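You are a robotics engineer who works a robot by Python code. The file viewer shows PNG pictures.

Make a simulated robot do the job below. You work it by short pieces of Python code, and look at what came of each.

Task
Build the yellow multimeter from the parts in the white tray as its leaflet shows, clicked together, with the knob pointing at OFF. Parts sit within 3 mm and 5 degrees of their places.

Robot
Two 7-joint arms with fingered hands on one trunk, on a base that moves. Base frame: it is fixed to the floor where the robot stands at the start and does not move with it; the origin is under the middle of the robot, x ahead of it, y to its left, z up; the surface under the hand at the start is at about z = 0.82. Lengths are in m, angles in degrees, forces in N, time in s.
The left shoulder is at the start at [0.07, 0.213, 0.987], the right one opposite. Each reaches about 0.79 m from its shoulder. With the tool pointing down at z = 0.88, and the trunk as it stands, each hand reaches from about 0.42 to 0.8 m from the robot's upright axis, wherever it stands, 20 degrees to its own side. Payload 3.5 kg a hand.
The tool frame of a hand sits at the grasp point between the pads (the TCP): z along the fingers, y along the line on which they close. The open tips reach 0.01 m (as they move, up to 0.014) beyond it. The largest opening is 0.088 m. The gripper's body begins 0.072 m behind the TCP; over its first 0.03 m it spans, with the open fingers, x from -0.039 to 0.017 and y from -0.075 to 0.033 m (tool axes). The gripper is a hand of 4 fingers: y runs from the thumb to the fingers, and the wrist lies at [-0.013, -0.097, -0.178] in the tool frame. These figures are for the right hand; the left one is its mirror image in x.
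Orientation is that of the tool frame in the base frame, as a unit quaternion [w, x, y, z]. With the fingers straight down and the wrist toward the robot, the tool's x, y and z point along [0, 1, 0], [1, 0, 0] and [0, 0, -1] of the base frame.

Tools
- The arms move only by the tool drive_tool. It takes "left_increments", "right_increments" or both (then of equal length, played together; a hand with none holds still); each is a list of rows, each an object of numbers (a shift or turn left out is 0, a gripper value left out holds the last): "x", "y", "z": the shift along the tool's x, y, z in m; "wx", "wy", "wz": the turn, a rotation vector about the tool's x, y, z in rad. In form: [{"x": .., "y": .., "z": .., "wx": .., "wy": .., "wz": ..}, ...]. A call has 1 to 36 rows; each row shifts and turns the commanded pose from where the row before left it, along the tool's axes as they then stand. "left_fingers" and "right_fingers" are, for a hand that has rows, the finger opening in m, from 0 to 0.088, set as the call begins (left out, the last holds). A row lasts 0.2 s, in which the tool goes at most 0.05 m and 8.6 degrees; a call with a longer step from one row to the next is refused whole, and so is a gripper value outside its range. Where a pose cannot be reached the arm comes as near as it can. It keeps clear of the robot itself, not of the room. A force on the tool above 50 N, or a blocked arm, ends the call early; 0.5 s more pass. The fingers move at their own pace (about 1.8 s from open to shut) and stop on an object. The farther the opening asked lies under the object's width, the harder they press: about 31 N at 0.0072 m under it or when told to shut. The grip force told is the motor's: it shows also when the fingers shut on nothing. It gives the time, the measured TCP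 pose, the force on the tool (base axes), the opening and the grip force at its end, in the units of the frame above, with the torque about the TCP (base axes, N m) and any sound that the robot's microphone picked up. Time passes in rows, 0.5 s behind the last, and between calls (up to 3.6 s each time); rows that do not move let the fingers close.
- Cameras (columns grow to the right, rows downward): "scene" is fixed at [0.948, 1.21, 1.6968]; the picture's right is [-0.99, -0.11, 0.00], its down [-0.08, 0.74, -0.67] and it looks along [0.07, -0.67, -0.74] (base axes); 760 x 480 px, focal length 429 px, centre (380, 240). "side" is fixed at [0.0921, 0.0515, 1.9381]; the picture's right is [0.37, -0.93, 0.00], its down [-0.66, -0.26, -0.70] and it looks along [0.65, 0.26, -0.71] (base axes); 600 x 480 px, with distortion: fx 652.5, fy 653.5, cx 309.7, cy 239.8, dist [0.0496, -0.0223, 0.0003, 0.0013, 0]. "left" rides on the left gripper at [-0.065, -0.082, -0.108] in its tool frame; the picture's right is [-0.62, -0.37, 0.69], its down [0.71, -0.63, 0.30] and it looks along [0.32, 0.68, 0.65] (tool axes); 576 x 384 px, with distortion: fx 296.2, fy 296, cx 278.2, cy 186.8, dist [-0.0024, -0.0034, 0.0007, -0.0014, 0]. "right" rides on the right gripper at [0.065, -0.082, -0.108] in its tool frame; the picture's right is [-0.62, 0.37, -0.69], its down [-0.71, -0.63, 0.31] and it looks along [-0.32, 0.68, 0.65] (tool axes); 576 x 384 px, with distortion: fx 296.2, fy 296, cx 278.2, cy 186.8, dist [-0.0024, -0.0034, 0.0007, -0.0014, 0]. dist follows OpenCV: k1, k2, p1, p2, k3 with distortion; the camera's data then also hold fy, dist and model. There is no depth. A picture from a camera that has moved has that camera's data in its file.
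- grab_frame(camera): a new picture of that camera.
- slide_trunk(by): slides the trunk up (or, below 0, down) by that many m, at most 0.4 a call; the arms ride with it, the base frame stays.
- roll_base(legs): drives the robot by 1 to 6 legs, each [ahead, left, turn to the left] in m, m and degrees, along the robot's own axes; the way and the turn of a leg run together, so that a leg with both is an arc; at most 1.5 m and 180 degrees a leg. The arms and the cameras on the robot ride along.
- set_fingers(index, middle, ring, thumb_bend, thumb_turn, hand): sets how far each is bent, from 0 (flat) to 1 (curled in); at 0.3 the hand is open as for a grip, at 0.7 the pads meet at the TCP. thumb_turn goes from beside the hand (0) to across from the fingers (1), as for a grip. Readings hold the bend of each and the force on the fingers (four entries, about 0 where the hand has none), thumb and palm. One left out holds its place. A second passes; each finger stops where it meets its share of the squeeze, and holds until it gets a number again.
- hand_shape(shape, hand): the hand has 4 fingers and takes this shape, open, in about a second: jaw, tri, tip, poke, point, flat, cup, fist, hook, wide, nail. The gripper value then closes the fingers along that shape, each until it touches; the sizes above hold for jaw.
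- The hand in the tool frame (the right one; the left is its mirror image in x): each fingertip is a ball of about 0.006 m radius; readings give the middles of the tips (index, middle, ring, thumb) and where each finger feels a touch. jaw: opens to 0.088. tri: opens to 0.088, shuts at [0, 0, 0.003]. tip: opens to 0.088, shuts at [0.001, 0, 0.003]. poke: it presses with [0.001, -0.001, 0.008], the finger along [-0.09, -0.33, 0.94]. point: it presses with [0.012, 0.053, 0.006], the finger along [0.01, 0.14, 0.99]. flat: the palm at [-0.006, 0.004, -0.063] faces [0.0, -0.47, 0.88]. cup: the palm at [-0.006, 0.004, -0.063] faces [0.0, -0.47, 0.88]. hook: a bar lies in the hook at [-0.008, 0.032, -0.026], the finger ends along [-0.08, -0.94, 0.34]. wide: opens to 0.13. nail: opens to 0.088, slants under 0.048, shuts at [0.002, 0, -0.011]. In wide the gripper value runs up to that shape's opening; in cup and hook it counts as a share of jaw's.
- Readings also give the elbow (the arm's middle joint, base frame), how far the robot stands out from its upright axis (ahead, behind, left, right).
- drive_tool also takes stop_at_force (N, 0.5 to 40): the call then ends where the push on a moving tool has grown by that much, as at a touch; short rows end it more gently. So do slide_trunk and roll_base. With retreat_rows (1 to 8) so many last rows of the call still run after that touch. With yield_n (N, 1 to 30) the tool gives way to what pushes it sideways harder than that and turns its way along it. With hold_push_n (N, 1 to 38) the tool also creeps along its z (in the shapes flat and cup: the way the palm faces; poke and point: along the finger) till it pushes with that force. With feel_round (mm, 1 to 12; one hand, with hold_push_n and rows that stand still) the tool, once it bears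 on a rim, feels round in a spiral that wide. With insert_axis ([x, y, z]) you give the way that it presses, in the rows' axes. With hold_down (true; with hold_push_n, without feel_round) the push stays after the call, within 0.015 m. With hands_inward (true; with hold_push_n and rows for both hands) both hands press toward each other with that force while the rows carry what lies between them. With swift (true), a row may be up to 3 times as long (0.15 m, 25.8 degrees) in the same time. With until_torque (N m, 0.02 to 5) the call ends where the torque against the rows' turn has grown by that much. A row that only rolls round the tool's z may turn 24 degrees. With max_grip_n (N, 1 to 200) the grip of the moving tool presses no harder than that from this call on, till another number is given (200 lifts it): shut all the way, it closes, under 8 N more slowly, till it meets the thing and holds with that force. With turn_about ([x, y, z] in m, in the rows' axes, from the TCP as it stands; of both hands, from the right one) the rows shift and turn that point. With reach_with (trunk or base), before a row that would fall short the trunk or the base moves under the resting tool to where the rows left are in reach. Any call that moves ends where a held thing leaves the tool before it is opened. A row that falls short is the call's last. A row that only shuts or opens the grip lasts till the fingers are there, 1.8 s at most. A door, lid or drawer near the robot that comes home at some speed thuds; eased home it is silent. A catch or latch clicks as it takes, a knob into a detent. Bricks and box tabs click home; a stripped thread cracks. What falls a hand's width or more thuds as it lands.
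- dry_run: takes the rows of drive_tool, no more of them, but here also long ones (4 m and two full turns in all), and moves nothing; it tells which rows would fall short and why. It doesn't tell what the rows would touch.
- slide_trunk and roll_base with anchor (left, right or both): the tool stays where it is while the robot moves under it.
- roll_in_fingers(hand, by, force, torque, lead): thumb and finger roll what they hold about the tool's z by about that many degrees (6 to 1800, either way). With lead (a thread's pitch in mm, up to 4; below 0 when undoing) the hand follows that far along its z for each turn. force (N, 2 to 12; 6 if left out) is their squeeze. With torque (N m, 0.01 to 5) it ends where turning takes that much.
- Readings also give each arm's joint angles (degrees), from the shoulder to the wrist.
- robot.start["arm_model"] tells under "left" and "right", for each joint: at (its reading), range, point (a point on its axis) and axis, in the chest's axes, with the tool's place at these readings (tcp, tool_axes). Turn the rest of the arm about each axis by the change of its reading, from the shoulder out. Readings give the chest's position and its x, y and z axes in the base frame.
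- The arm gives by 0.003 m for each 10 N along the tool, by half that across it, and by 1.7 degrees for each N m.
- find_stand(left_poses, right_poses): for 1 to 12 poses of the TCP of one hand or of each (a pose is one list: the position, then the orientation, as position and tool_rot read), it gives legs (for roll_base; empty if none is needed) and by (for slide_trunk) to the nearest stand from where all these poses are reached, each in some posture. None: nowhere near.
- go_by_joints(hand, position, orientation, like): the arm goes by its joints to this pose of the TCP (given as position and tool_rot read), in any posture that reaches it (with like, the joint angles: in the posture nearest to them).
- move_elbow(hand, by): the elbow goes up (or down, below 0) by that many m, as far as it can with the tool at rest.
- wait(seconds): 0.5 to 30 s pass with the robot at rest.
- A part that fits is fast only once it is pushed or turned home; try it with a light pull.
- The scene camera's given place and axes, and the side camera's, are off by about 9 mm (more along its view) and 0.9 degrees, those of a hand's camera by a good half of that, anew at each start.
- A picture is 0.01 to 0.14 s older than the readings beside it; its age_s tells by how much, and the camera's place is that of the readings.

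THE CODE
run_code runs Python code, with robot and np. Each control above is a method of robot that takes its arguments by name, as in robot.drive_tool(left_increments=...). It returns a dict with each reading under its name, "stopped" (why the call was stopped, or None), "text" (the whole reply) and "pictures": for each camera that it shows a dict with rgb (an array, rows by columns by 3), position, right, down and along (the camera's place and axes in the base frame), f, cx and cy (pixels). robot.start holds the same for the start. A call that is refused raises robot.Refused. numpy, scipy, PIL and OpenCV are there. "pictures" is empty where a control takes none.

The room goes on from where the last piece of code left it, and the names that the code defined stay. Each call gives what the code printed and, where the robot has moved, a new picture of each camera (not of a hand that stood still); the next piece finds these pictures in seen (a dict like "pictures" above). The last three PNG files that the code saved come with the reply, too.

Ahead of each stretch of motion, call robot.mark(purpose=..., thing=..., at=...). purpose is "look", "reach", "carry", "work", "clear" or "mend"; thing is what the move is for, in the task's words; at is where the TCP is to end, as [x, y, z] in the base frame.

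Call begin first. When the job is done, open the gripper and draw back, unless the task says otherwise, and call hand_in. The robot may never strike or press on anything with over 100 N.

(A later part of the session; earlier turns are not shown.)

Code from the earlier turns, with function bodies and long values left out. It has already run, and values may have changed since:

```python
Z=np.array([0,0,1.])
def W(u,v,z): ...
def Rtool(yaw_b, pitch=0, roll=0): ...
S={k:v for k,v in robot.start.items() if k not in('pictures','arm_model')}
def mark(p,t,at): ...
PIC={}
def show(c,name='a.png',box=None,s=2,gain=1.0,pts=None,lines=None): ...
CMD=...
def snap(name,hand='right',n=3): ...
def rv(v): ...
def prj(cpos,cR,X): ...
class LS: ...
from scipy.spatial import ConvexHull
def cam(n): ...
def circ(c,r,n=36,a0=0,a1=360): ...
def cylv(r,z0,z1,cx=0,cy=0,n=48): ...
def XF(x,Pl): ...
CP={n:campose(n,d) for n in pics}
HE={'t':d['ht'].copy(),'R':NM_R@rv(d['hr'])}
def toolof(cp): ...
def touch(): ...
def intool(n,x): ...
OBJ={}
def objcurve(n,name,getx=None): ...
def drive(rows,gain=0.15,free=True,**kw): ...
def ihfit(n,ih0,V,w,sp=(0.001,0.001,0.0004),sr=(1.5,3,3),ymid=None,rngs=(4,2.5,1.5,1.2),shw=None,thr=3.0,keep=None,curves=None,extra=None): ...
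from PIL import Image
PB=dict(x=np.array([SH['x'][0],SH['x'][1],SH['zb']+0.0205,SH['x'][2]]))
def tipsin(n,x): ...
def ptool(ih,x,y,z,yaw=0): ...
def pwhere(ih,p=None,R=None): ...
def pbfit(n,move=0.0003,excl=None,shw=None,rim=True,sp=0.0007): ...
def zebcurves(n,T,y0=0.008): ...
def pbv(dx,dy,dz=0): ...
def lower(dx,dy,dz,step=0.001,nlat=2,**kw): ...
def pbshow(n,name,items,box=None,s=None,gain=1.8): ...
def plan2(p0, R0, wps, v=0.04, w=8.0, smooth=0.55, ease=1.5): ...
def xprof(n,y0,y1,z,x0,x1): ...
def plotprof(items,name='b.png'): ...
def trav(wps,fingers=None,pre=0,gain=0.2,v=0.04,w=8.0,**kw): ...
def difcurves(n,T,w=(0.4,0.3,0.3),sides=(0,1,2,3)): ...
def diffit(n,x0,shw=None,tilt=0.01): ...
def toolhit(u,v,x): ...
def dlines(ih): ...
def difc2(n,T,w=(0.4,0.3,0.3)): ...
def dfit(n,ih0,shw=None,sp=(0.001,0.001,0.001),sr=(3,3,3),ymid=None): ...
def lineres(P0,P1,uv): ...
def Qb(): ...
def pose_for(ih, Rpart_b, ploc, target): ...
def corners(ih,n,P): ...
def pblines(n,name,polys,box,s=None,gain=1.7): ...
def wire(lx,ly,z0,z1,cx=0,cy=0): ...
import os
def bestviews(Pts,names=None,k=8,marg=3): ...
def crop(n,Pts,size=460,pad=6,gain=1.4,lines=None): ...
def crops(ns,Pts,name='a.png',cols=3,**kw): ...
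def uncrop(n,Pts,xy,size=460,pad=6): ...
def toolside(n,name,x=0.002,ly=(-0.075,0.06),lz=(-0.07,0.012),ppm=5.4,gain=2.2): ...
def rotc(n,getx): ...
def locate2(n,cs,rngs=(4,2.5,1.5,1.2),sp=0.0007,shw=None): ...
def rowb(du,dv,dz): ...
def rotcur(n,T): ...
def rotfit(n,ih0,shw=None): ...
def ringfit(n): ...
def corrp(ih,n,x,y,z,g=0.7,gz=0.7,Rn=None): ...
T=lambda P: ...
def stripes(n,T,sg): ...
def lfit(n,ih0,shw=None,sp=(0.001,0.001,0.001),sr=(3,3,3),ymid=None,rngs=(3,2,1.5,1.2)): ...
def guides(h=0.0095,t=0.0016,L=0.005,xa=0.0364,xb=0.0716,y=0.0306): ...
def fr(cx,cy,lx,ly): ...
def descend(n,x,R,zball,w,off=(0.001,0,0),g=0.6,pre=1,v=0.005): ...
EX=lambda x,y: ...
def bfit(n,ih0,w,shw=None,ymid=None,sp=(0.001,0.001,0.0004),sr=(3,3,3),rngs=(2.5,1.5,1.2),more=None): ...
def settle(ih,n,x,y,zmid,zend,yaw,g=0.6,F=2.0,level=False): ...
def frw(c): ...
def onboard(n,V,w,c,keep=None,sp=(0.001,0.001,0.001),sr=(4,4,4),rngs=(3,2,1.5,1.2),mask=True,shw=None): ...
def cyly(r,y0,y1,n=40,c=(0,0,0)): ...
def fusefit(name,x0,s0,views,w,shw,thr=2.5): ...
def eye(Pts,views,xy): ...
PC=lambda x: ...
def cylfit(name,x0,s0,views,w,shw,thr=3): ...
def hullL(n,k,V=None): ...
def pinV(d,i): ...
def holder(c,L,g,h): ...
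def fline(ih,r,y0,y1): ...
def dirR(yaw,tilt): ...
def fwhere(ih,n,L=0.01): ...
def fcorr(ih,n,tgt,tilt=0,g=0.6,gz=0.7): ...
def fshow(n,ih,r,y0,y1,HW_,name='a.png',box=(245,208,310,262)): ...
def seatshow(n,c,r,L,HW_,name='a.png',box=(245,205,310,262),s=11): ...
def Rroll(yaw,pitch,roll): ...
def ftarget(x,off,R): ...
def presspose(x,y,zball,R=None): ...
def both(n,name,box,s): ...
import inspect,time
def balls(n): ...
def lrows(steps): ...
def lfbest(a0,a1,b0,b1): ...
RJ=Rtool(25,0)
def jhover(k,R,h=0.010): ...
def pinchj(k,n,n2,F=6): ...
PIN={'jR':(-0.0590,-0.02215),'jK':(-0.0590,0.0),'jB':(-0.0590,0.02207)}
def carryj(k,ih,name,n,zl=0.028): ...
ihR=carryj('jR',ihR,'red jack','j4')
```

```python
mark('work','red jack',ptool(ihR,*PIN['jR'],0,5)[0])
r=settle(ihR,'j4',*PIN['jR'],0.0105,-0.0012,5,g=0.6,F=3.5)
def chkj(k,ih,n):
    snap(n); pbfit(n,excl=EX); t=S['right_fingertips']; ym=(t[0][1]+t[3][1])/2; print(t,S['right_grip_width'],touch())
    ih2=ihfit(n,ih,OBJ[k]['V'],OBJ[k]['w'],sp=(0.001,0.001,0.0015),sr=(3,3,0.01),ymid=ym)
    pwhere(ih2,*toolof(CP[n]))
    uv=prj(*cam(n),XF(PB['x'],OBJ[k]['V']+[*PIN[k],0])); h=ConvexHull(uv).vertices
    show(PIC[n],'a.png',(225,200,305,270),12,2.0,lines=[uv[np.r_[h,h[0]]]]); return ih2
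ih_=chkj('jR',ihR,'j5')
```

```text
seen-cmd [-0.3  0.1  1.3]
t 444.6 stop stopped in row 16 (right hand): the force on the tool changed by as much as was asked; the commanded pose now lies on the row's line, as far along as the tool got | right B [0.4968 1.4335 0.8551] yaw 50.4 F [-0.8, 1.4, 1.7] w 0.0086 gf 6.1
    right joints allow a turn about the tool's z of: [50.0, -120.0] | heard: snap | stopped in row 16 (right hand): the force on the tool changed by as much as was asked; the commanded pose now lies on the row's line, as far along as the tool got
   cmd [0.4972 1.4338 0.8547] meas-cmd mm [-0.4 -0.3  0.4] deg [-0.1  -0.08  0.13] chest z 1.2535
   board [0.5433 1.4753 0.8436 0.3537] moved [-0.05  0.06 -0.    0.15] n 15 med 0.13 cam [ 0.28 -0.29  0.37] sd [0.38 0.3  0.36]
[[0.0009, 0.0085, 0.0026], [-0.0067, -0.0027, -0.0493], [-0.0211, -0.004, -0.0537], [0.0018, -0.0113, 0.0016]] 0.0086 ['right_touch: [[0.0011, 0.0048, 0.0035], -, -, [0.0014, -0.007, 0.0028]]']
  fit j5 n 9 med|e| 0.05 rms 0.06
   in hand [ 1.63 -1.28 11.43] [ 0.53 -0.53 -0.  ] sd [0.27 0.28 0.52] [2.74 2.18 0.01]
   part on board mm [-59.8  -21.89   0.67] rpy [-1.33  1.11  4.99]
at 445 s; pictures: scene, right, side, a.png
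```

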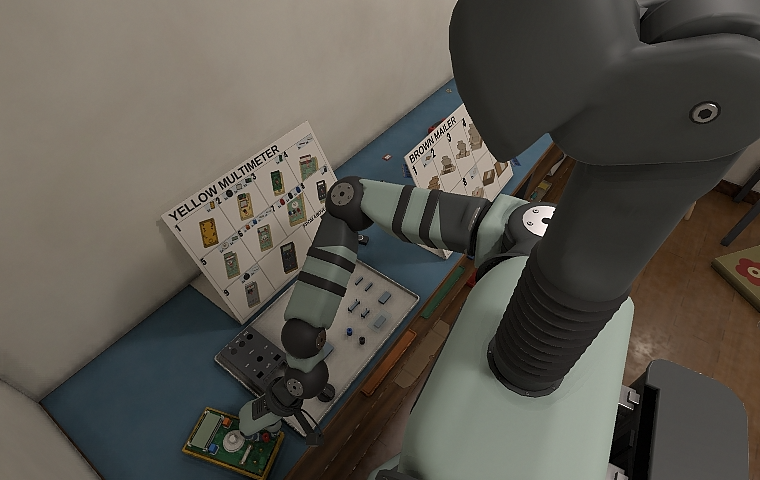

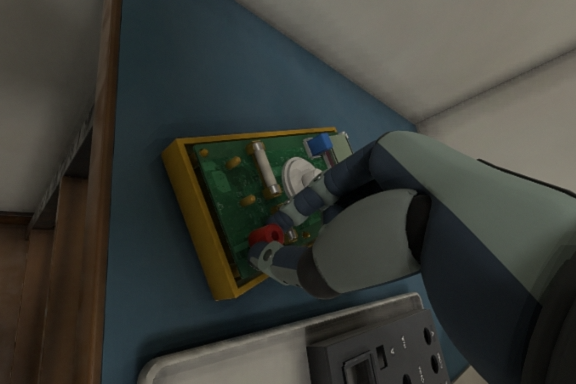

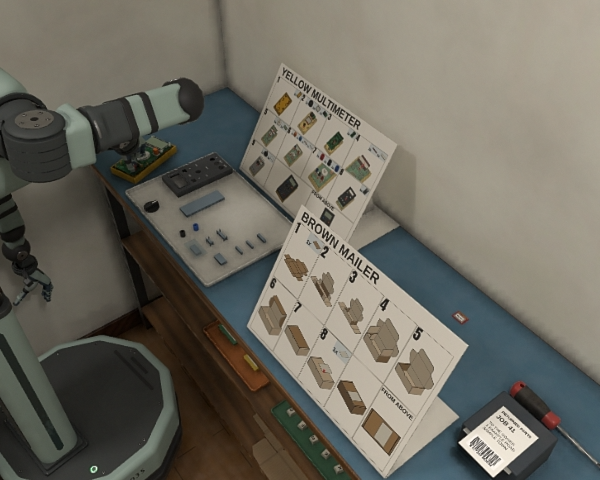

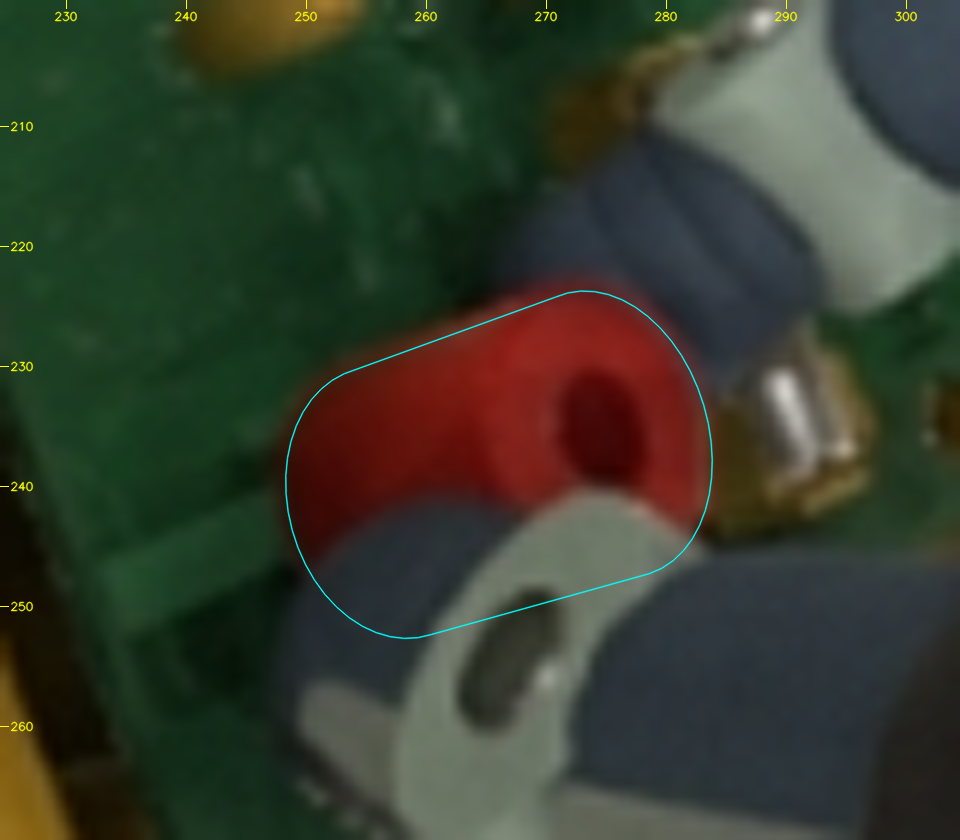

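```python
def nextj(k,name,prev,n,R,others):
    p0=CMD['p'].copy(); mark('clear',prev,p0+Z*0.026)
    ph=jhover(k,R,0.0095)+W(0,0.0015,0)-W(0,0,0)
    wps=[(p0+Z*0.026,CMD['R'],0.013),(W(0.50,1.30,0.878),Rtool(38,0)),(ph+Z*0.010,R,0.03),(ph,R,0.007)]
    rows=[{}]*2+plan2(CMD['p'],CMD['R'],wps)[0]
    t=robot.dry_run(right_increments=rows)['text']
    if 'every row is in reach' not in t: raise RuntimeError(t[:400])
    mark('reach',name,ph-Z*0.014)
    drive(rows,gain=0.2,right_fingers=0.020)
    snap(n); locate2(n,[objcurve(n,q) for q in others],shw='a.png'); tipsin(n,OBJ[k]['x'])
nextj('jK','black jack','red jack','j6',RJ,('jK','jB'))
```

```text
t 449.4 stop None | right B [0.4843 1.1619 0.8495] yaw 25.2 F [0.9, 0.8, -0.1] w 0.0194 gf 0.0
    right joints allow a turn about the tool's z of: [10.0, -170.0]
   cmd [0.4843 1.1631 0.8514] meas-cmd mm [-0.  -1.2 -1.9] deg [0.14 0.08 0.22] chest z 1.2539
  fit j6 n 31 med|e| 0.14 rms 0.27
   located j6 [-0.05 -0.56  1.26] sd [0.26 0.23 0.4 ] tool [0.4845 1.1614 0.8506]
   tips in part: index [15.2  5.4 22.5] thumb [-13.6  -7.3  24.5] []
at 449 s; pictures: scene, right, side, a.png
```

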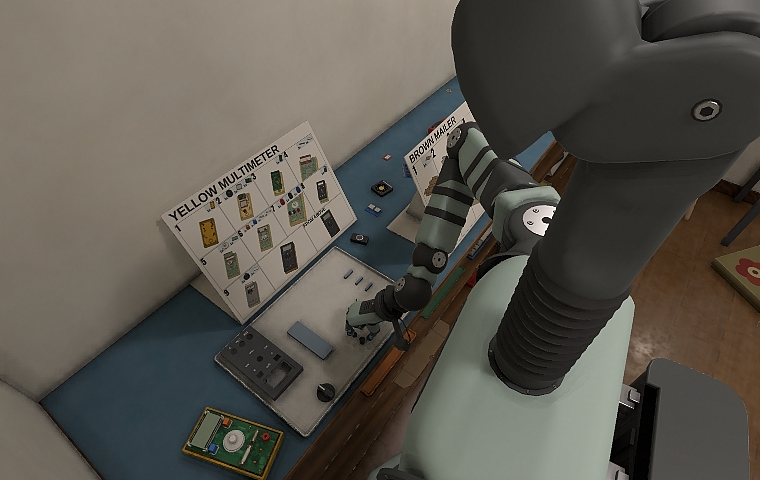

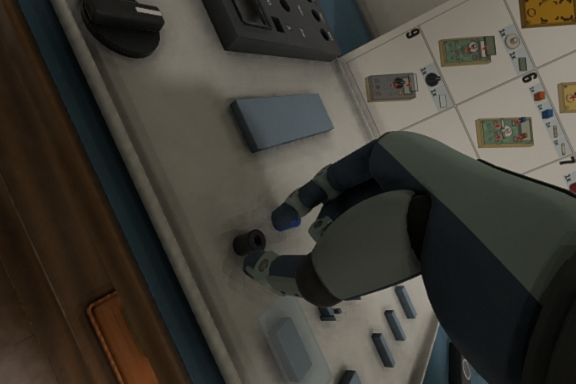

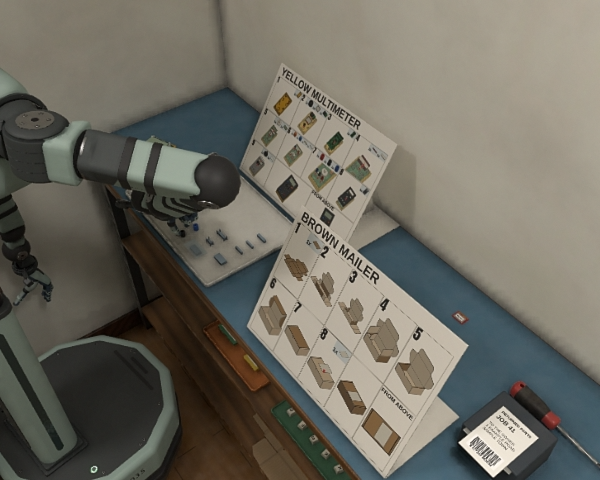

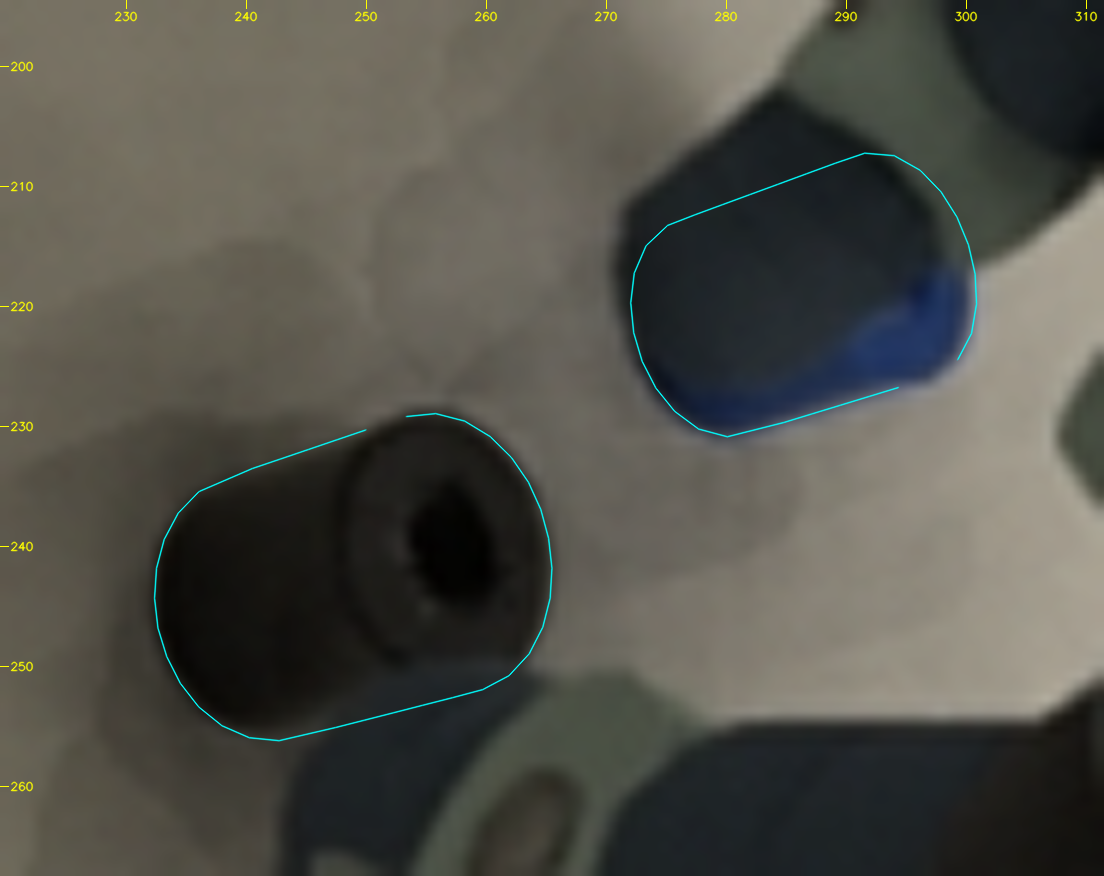

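```python
descend('j6',OBJ['jK']['x'],RJ,0.0108,0.020,off=(0.0005,-0.0005,0),g=0.6,pre=0)
snap('j7'); locate2('j7',[objcurve('j7',k) for k in ('jK',)],shw='a.png'); t=tipsin('j7',OBJ['jK']['x'])
print((intool('j7',OBJ['jK']['x'])[0]*1e3).round(2))
```

```text
seen-cmd [ 0.3 -1.4 -0.4]
t 450.9 stop None | right B [0.4832 1.1624 0.838 ] yaw 25.2 F [-0.5, -0.2, -0.7] w 0.0194 gf 0.0
    right joints allow a turn about the tool's z of: [70.0, -180.0]
   cmd [0.4844 1.1631 0.8381] meas-cmd mm [-1.1 -0.6 -0.1] deg [ 0.22 -0.07  0.22] chest z 1.2539
  fit j7 n 19 med|e| 0.28 rms 0.35
   located j7 [ 0.18 -0.66  0.69] sd [0.32 0.27 0.43] tool [0.4843 1.1627 0.8385]
   tips in part: index [15.   6.7 10.4] thumb [-13.8  -6.   12.3] []
[-0.05 -0.54 14.03]
at 451 s; pictures: scene, right, side, a.png
```

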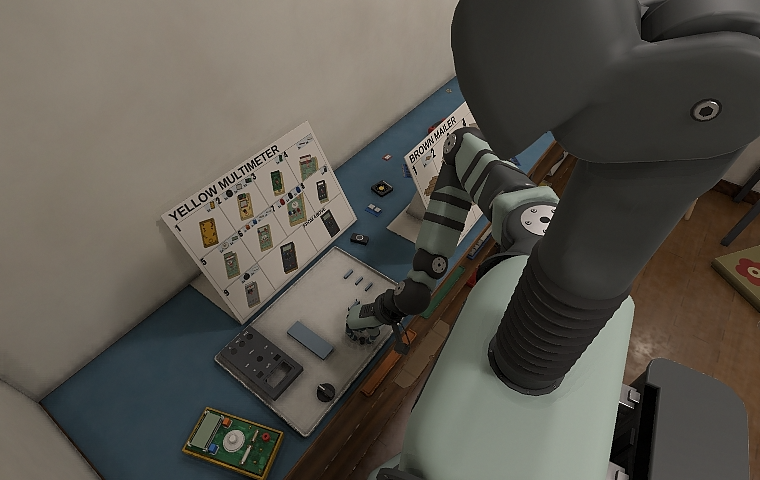

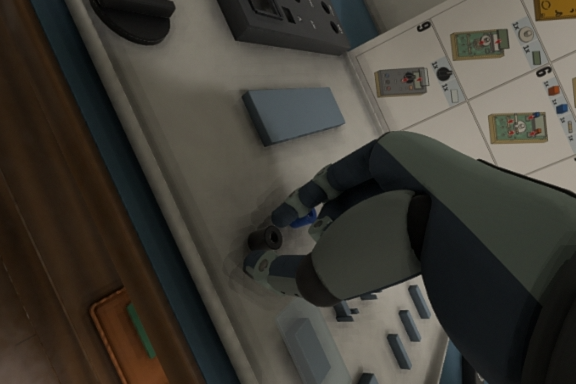

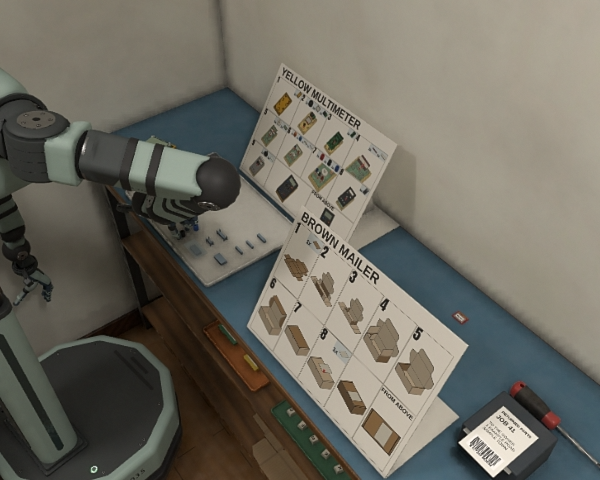

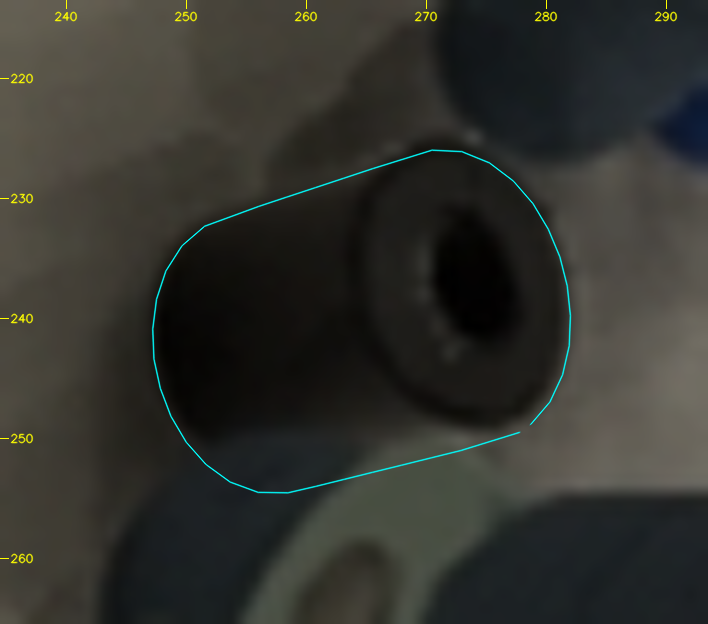

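```python
OBJ['jK']['V']=OBJ['jB']['V']; OBJ['jK']['x'][2]=0.8247
def pinchj(k,n,n2,F=6,zt=0.0126):
    ih=intool(n,OBJ[k]['x']); dx=float(np.clip((ih[0][0]-0.0003)*0.9,-0.002,0.002)); dy=float(np.clip((ih[0][1]+0.0006)*0.6,-0.002,0.002)); dz=float(np.clip(ih[0][2]-zt,0,0.002)); print('shift',np.round(np.array([dx,dy,dz])*1e3,2))
    if max(abs(dx),abs(dy),dz)>0.0006: rows=[dict(x=dx,y=dy,z=dz),{},{},{}]
    else: rows=[{}]; dx=dy=dz=0
    drive(rows,right_fingers=0.0,max_grip_n=F,gain=0); print('   tips',S['right_fingertips'],'ff',S['right_finger forces'],touch())
    snap(n2); t=S['right_fingertips']; ym=(t[0][1]+t[3][1])/2
    return ihfit(n2,(ih[0]-[dx,dy,dz],ih[1]),OBJ[k]['V'],OBJ[k]['w'],sp=(0.001,0.001,0.0005),sr=(3,3,0.01),ymid=ym,shw='a.png',thr=2)
ihK=pinchj('jK','j7','j8')
```

```text
shift [-0.31  0.04  1.19]
t 452.2 stop None | right B [0.4845 1.1619 0.8357] yaw 25.2 F [-0.9, 0.7, -0.1] w 0.0085 gf 5.8
    right joints allow a turn about the tool's z of: [70.0, -180.0]
   cmd [0.4845 1.1628 0.8369] meas-cmd mm [-0.  -0.9 -1.2] deg [0.14 0.08 0.22] chest z 1.2539
   tips [[0.0011, 0.0076, 0.0032], [-0.0071, -0.0032, -0.0432], [-0.0207, -0.0062, -0.0507], [-0.0002, -0.0124, 0.0015]] ff [5.5, 0.1, 0.0, 0.0, 5.5, 0.1] ['right_touch: [[0.0004, 0.0042, 0.0035], -, -, [-0.0004, -0.0076, 0.0019]]']
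  fit j8 n 13 med|e| 0.12 rms 0.23
   in hand [ 0.96 -1.67 12.22] [1.01 1.05 0.  ] sd [0.21 0.28 0.39] [2.52 2.13 0.01]
at 452 s; pictures: scene, right, side, a.png
```

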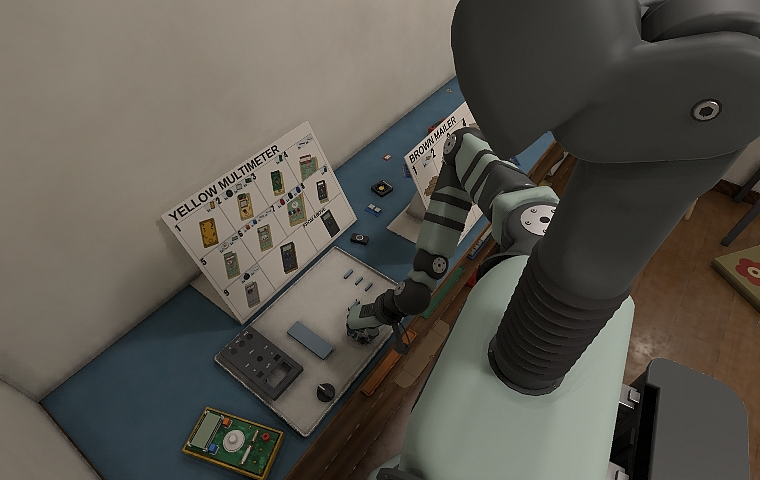

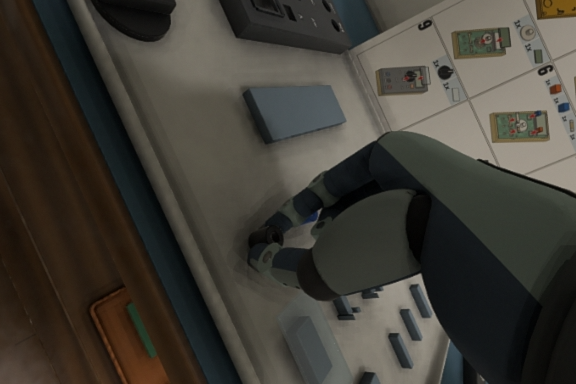

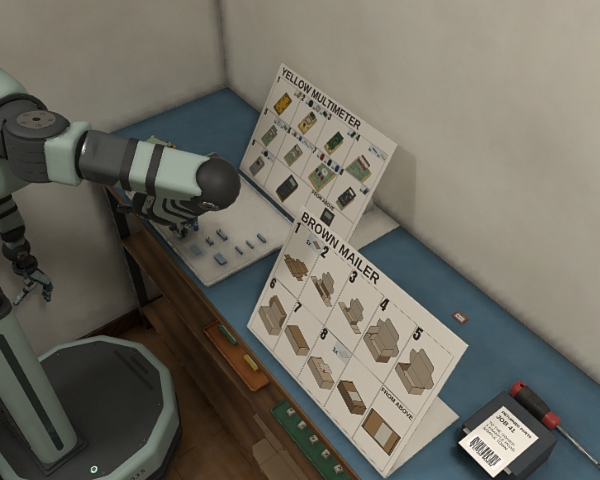

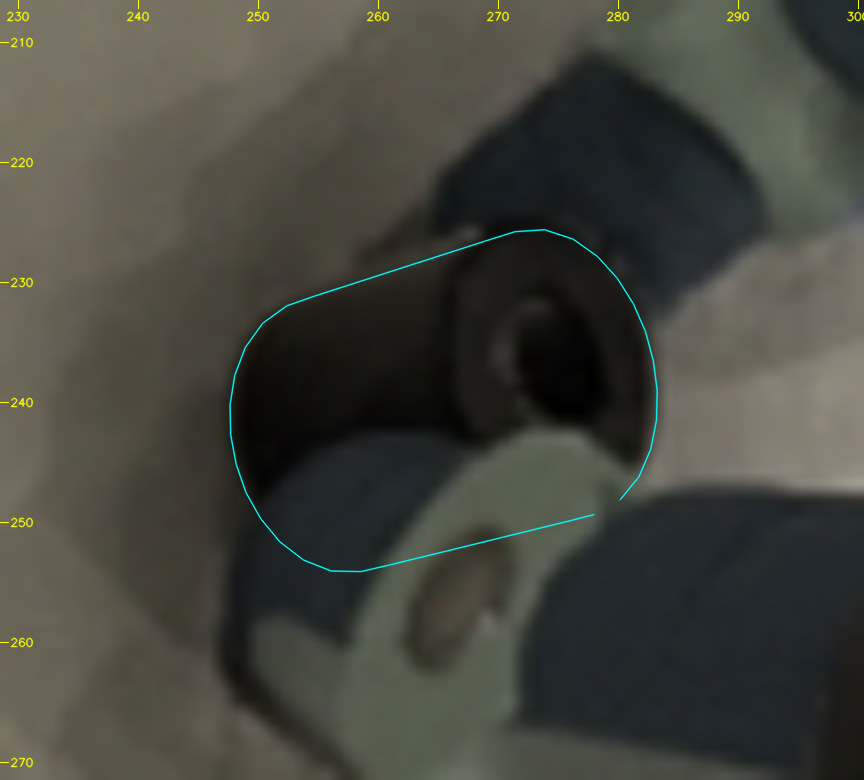

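```python
ihK=carryj('jK',ihK,'black jack','j9',zl=0.024)
```

```text
t 455.9 stop None | right B [0.4886 1.4556 0.8692] yaw 50.1 F [0.7, -0.3, -0.1] w 0.0058 gf 6.2
    right joints allow a turn about the tool's z of: [40.0, -120.0]
   cmd [0.4894 1.4555 0.8693] meas-cmd mm [-0.8  0.2 -0.1] deg [-0.03 -0.19 -0.26] chest z 1.2542
   board [0.5431 1.4753 0.8436 0.3459] moved [-0.12  0.04 -0.   -0.44] n 9 med 0.22 cam [ 0.68 -0.18  0.56] sd [0.39 0.35 0.42]
[[0.0014, 0.0094, 0.0041], [-0.0072, -0.0018, -0.0488], [-0.0212, -0.0036, -0.0561], [0.001, -0.0109, 0.0021]] 0.0058
  fit j9 n 9 med|e| 0.10 rms 0.14
   in hand [ 1.16 -0.94 12.6 ] [ 0.01 -0.61  0.  ] sd [0.21 0.25 0.4 ] [2.54 2.34 0.01]
   part on board mm [-57.81   0.34  13.03] rpy [-0.71 -0.39  5.31]
at 456 s; pictures: scene, right, side, a.png
```

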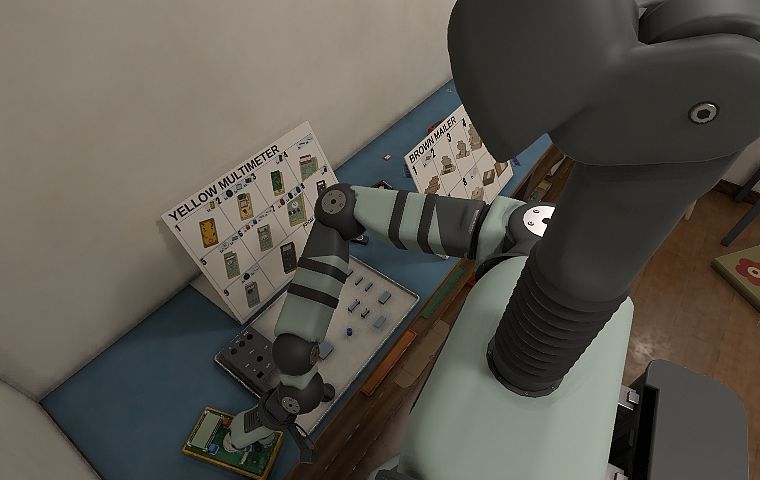

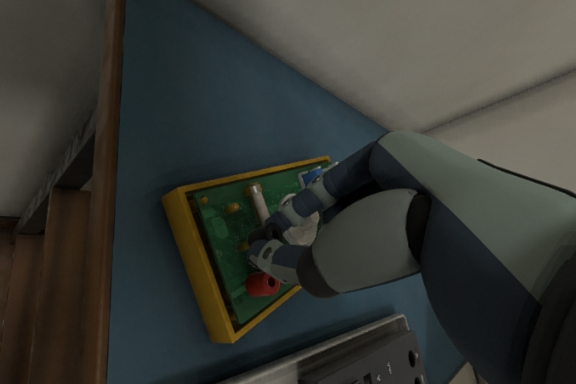

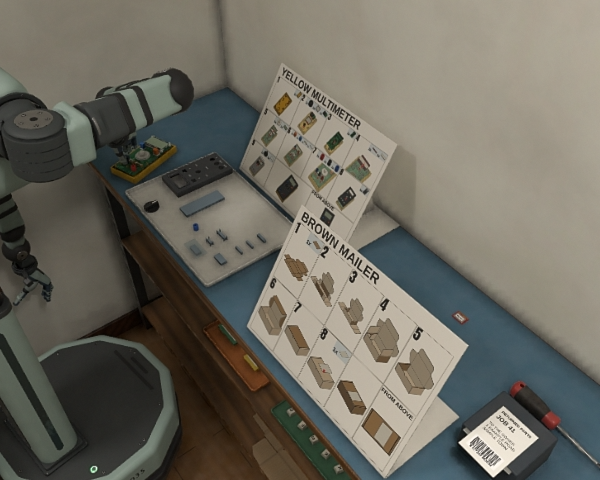

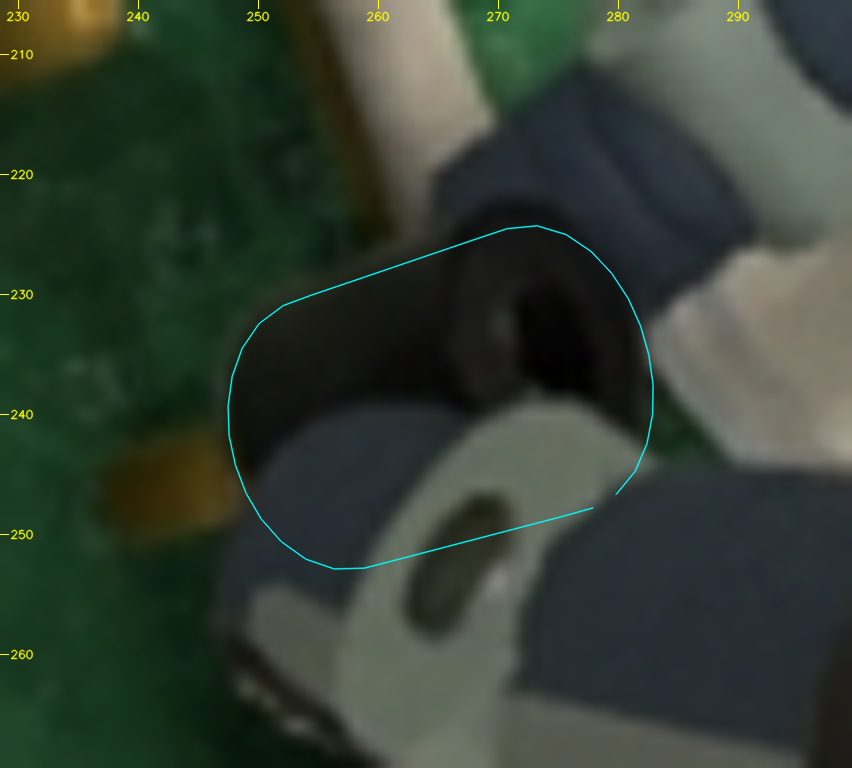

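```python
def side2(ns,box,s,gains,name='a.png',lines=None):
    ims=[]
    for i,(n,g) in enumerate(zip(ns,gains)):
        show(PIC[n],'_t.png',box,s,g,lines=None if lines is None else lines[i]); ims.append(np.array(Image.open('_t.png')))
    os.remove('_t.png'); Image.fromarray(np.hstack(ims)).save(name)
snap('j9b',n=8)
side2(['j8','j9b','j4'],(235,208,295,268),8,[4,5,3])
print(S['right_fingertips'],touch(),S['right_grip_width'])
pins=[cylv(0.00205,0,0.008)+[*PIN[k],0] for k in ('jB','jK')]+[OBJ['jR']['V']+[*PIN['jR'],0]]
Ls=[]
for P in pins:
    uv=prj(*cam('j9'),XF(PB['x'],P)); h=ConvexHull(uv).vertices; Ls.append(uv[np.r_[h,h[0]]])
show(PIC['j9b'],'b.png',(195,180,315,305),9,2.5,lines=Ls)
```

```text
[[0.0014, 0.0094, 0.0041], [-0.0072, -0.0018, -0.0488], [-0.0212, -0.0036, -0.0561], [0.001, -0.0109, 0.0021]] ['right_touch: [[0.0014, 0.0047, 0.0038], -, -, [0.001, -0.0054, 0.0032]]'] 0.0058
at 456 s; pictures: a.png, b.png
```

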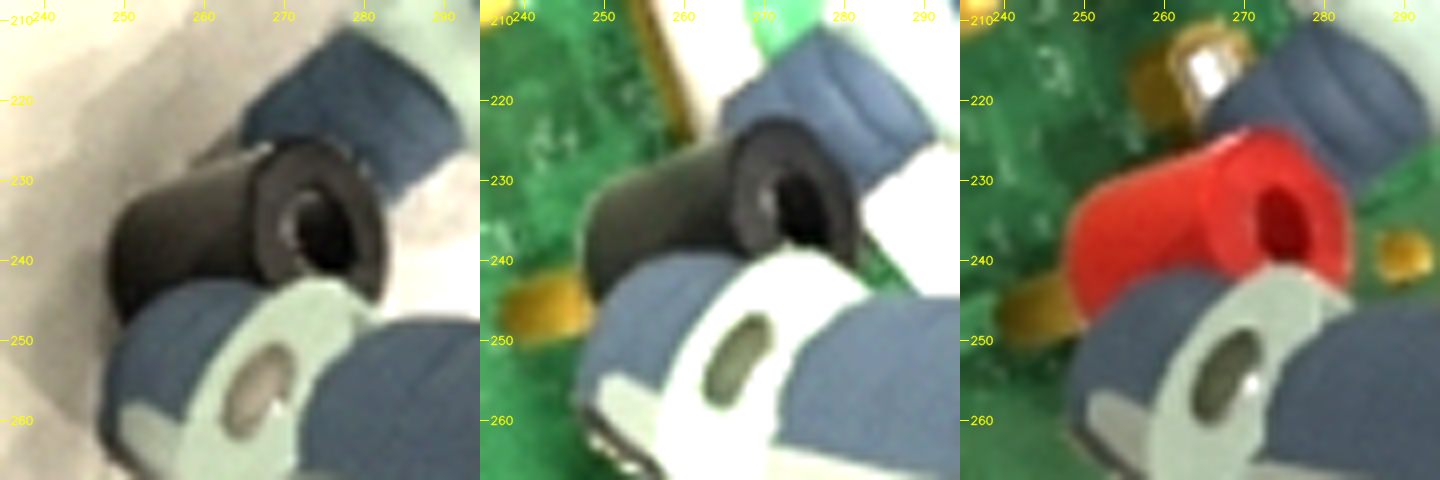

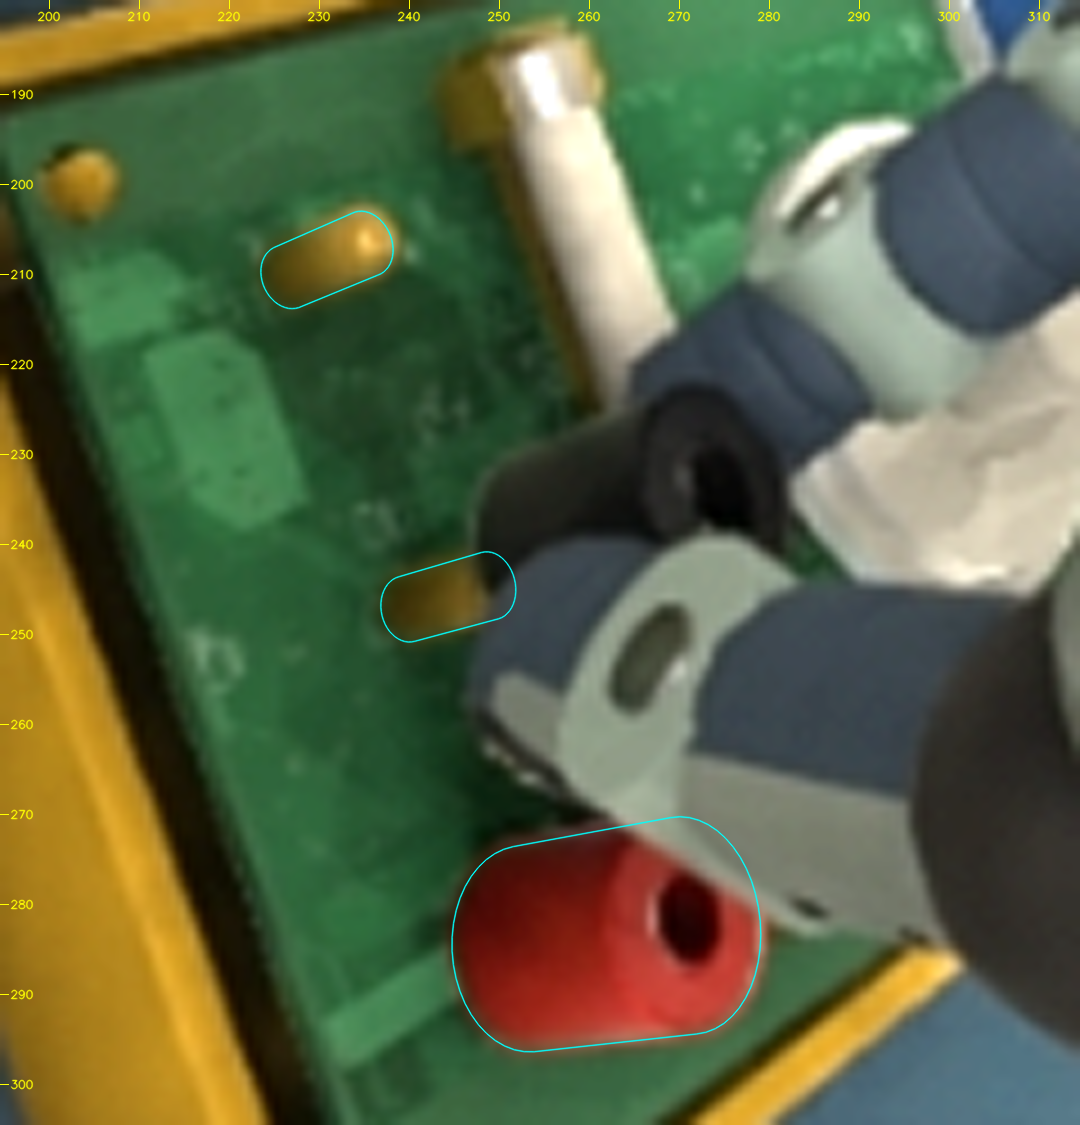

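```python
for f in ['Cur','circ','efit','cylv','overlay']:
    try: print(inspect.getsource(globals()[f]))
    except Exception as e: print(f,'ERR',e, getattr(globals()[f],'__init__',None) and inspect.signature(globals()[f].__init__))
show(PIC['j9b'],'a.png',(242,216,288,252),26,5.0)
```

```text
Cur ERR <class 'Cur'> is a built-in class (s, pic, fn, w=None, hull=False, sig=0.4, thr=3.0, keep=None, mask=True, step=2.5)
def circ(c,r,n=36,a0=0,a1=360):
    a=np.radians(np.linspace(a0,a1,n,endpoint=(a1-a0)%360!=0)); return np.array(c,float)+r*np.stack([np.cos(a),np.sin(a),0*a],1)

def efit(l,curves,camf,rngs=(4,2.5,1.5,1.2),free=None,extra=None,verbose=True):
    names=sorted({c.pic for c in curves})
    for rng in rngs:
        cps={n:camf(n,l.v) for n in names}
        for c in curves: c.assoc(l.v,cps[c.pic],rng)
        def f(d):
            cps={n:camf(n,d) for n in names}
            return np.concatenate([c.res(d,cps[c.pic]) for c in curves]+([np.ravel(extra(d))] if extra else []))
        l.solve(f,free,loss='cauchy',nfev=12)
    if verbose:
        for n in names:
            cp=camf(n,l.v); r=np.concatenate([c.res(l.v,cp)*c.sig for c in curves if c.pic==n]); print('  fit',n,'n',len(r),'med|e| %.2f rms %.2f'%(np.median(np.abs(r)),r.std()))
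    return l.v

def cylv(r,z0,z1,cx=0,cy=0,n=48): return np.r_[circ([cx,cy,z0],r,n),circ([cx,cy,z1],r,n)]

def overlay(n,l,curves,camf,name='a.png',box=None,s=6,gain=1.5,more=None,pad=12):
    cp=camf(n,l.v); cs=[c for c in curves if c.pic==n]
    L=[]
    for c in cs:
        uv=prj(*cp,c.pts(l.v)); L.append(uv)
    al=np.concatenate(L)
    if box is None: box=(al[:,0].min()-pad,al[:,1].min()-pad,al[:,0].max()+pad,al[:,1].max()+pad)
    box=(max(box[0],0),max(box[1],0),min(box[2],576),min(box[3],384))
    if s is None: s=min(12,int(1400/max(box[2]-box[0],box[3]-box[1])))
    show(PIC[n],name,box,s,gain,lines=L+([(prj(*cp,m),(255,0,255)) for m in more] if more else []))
at 456 s; pictures: a.png
```

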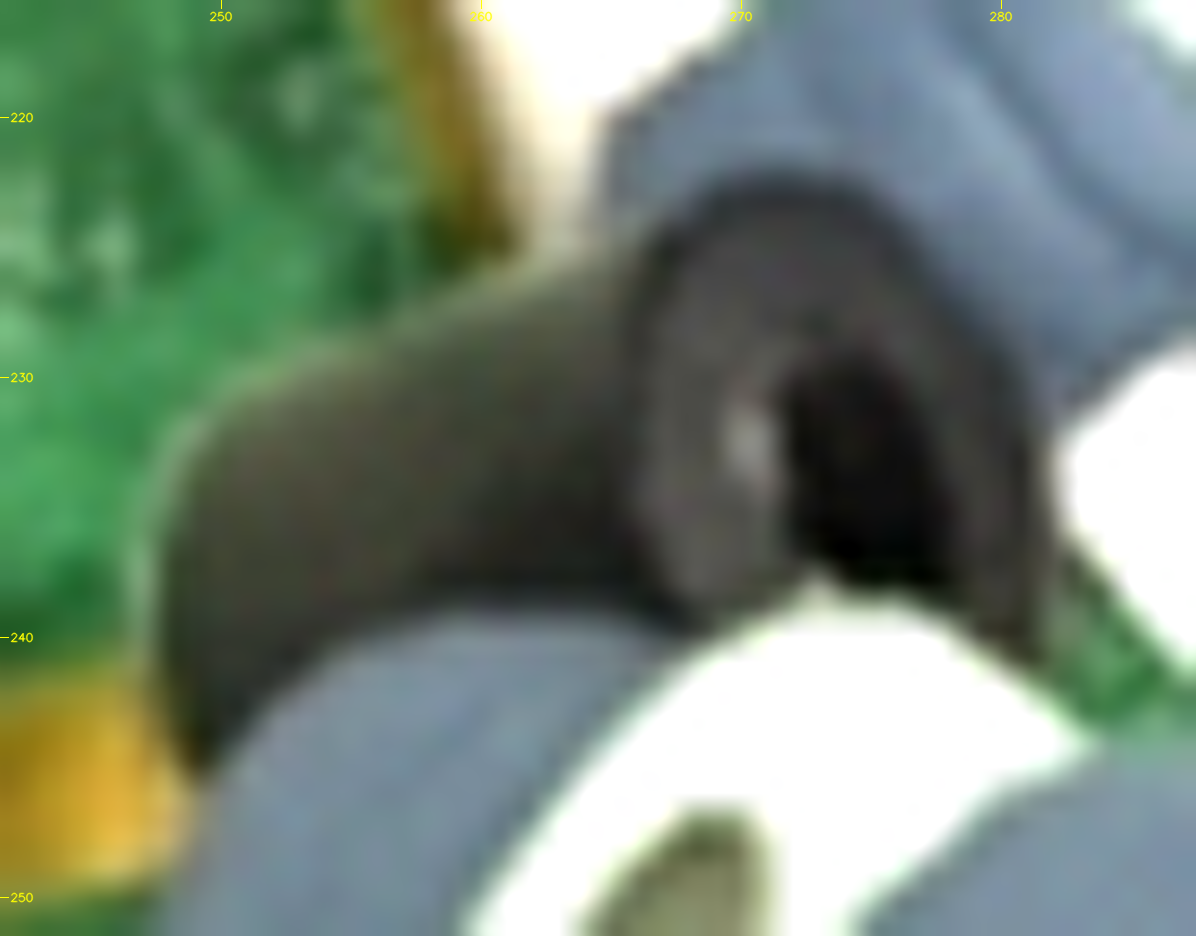

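```python
def pdist(uv,poly):
    a=poly; b=np.roll(poly,-1,0); d=b-a; out=[]
    for q in uv:
        t=np.clip(((q-a)*d).sum(1)/np.maximum((d*d).sum(1),1e-9),0,1); e=q-(a+t[:,None]*d); k=np.argmin((e*e).sum(1))
        out.append(np.linalg.norm(e[k])*np.sign(d[k,0]*e[k,1]-d[k,1]*e[k,0]))
    return np.array(out)
def jpick(n,ih0,rim,hull,ym):
    V=OBJ['jB']['V']; l=LS(); l.add('t',ih0[0],[0.0015,0.0015,0.0008]); l.add('r',[0,0,0],np.radians([10,10,0.01]))
    T=lambda d,P:np.asarray(P)@(rv(d['r'])@ih0[1]).T+d['t']; P=lambda d,X:prj(HE['t'],HE['R'],T(d,X))
    def f(d):
        u=P(d,V); h=u[ConvexHull(u).vertices]; c=T(d,[[0,0,0.0095]])[0]
        return np.r_[pdist(np.array(rim),P(d,circ([0,0,0.0141],0.0061,48)))/0.35,pdist(np.array(hull),h)/0.35,(c[1]-ym)/0.0006,(c[0]-0.001)/0.0007]
    d=l.solve(f); ih=(d['t'].copy(),rv(d['r'])@ih0[1]); print((d['t']*1e3).round(2),'axis',ih[1][:,2].round(3),'sd',(l.sd['t']*1e3).round(2),np.degrees(l.sd['r']).round(1),(f(d)*.35).round(1))
    u=P(d,V); h=ConvexHull(u).vertices; c=P(d,circ([0,0,0.0141],0.0061,48)); c2=P(d,circ([0,0,0.0141],0.0025,48))
    show(PIC[n],'a.png',(242,216,288,256),24,5.0,lines=[u[np.r_[h,h[0]]],np.r_[c,c[:1]],np.r_[c2,c2[:1]]]); return ih
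rim=[(265.7,230),(266.0,235),(267,225.2),(269,223),(271.5,222.0),(274.5,222.8),(277,225.5),(280,229.5),(281.6,234),(281.9,238),(267.3,238.5)]
hull=[(247.2,240),(247.6,235.5),(249,232),(251,230.4),(256,228.5),(261,226.2),(248,244)]
ihK2=jpick('j9b',ihK,rim,hull,-0.0005)
pwhere(ihK2,*toolof(CP['j9']))
```

```text
[ 1.46 -0.65 13.23] axis [ 0.004  0.094 -0.996] sd [0.25 0.39 0.45] [0.9 0.6 0. ] [-0.2  0.1 -0.1  0.   0.4  0.3 -0.4 -0.3 -0.3 -0.3  0.1  0.3  0.4 -0.  -0.1  0.1 -0.1  0.2  0.4  0.2]
   part on board mm [-57.7    0.74  12.39] rpy [-3.03  3.26  5.16]
at 456 s; pictures: a.png
```

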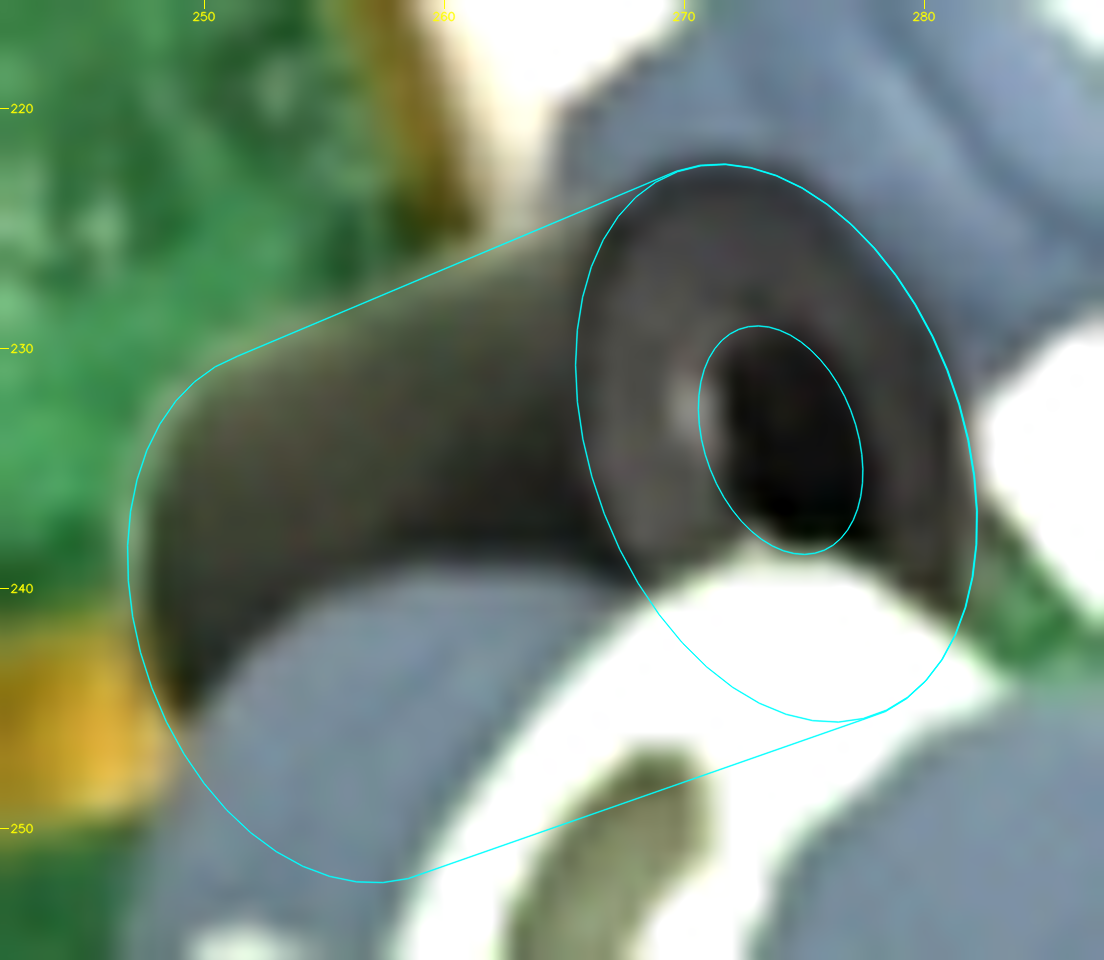

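```python
mark('work','black jack',ptool(ihK2,*PIN['jK'],0,5)[0])
r=settle(ihK2,'j9',*PIN['jK'],0.0108,-0.0015,5,g=0.7,F=3.5,level=True)
ih_=chkj('jK',ihK2,'j10')
```

```text
seen-cmd [ 0.5  0.5 -0.1]
t 459.7 stop None | right B [0.4885 1.4524 0.8557] yaw 50.1 F [0.9, -0.4, 2.0] w 0.008 gf 5.8
    right joints allow a turn about the tool's z of: [30.0, -120.0]
   cmd [0.488  1.4535 0.8554] meas-cmd mm [ 0.4 -1.1  0.3] deg [-0.11  0.07  0.02] chest z 1.2543
   board [0.5432 1.4751 0.8436 0.3415] moved [ 0.05 -0.18 -0.   -0.25] n 6 med 0.35 cam [-0.24  0.98  0.59] sd [0.48 0.37 0.49]
[[0.0013, 0.0084, 0.0031], [-0.0072, -0.0018, -0.0488], [-0.0212, -0.0036, -0.0561], [0.0006, -0.0105, 0.0029]] 0.008 ['right_touch: [[0.0013, 0.0057, 0.0033], -, -, [0.0003, -0.0064, 0.0016]]']
  fit j10 n 9 med|e| 0.13 rms 0.16
   in hand [ 0.97 -0.9  11.8 ] [-0.43  0.5   0.  ] sd [0.24 0.27 0.5 ] [2.71 2.66 0.01]
   part on board mm [-59.03  -0.37   0.96] rpy [0.68 0.03 5.47]
at 460 s; pictures: scene, right, side, a.png
```

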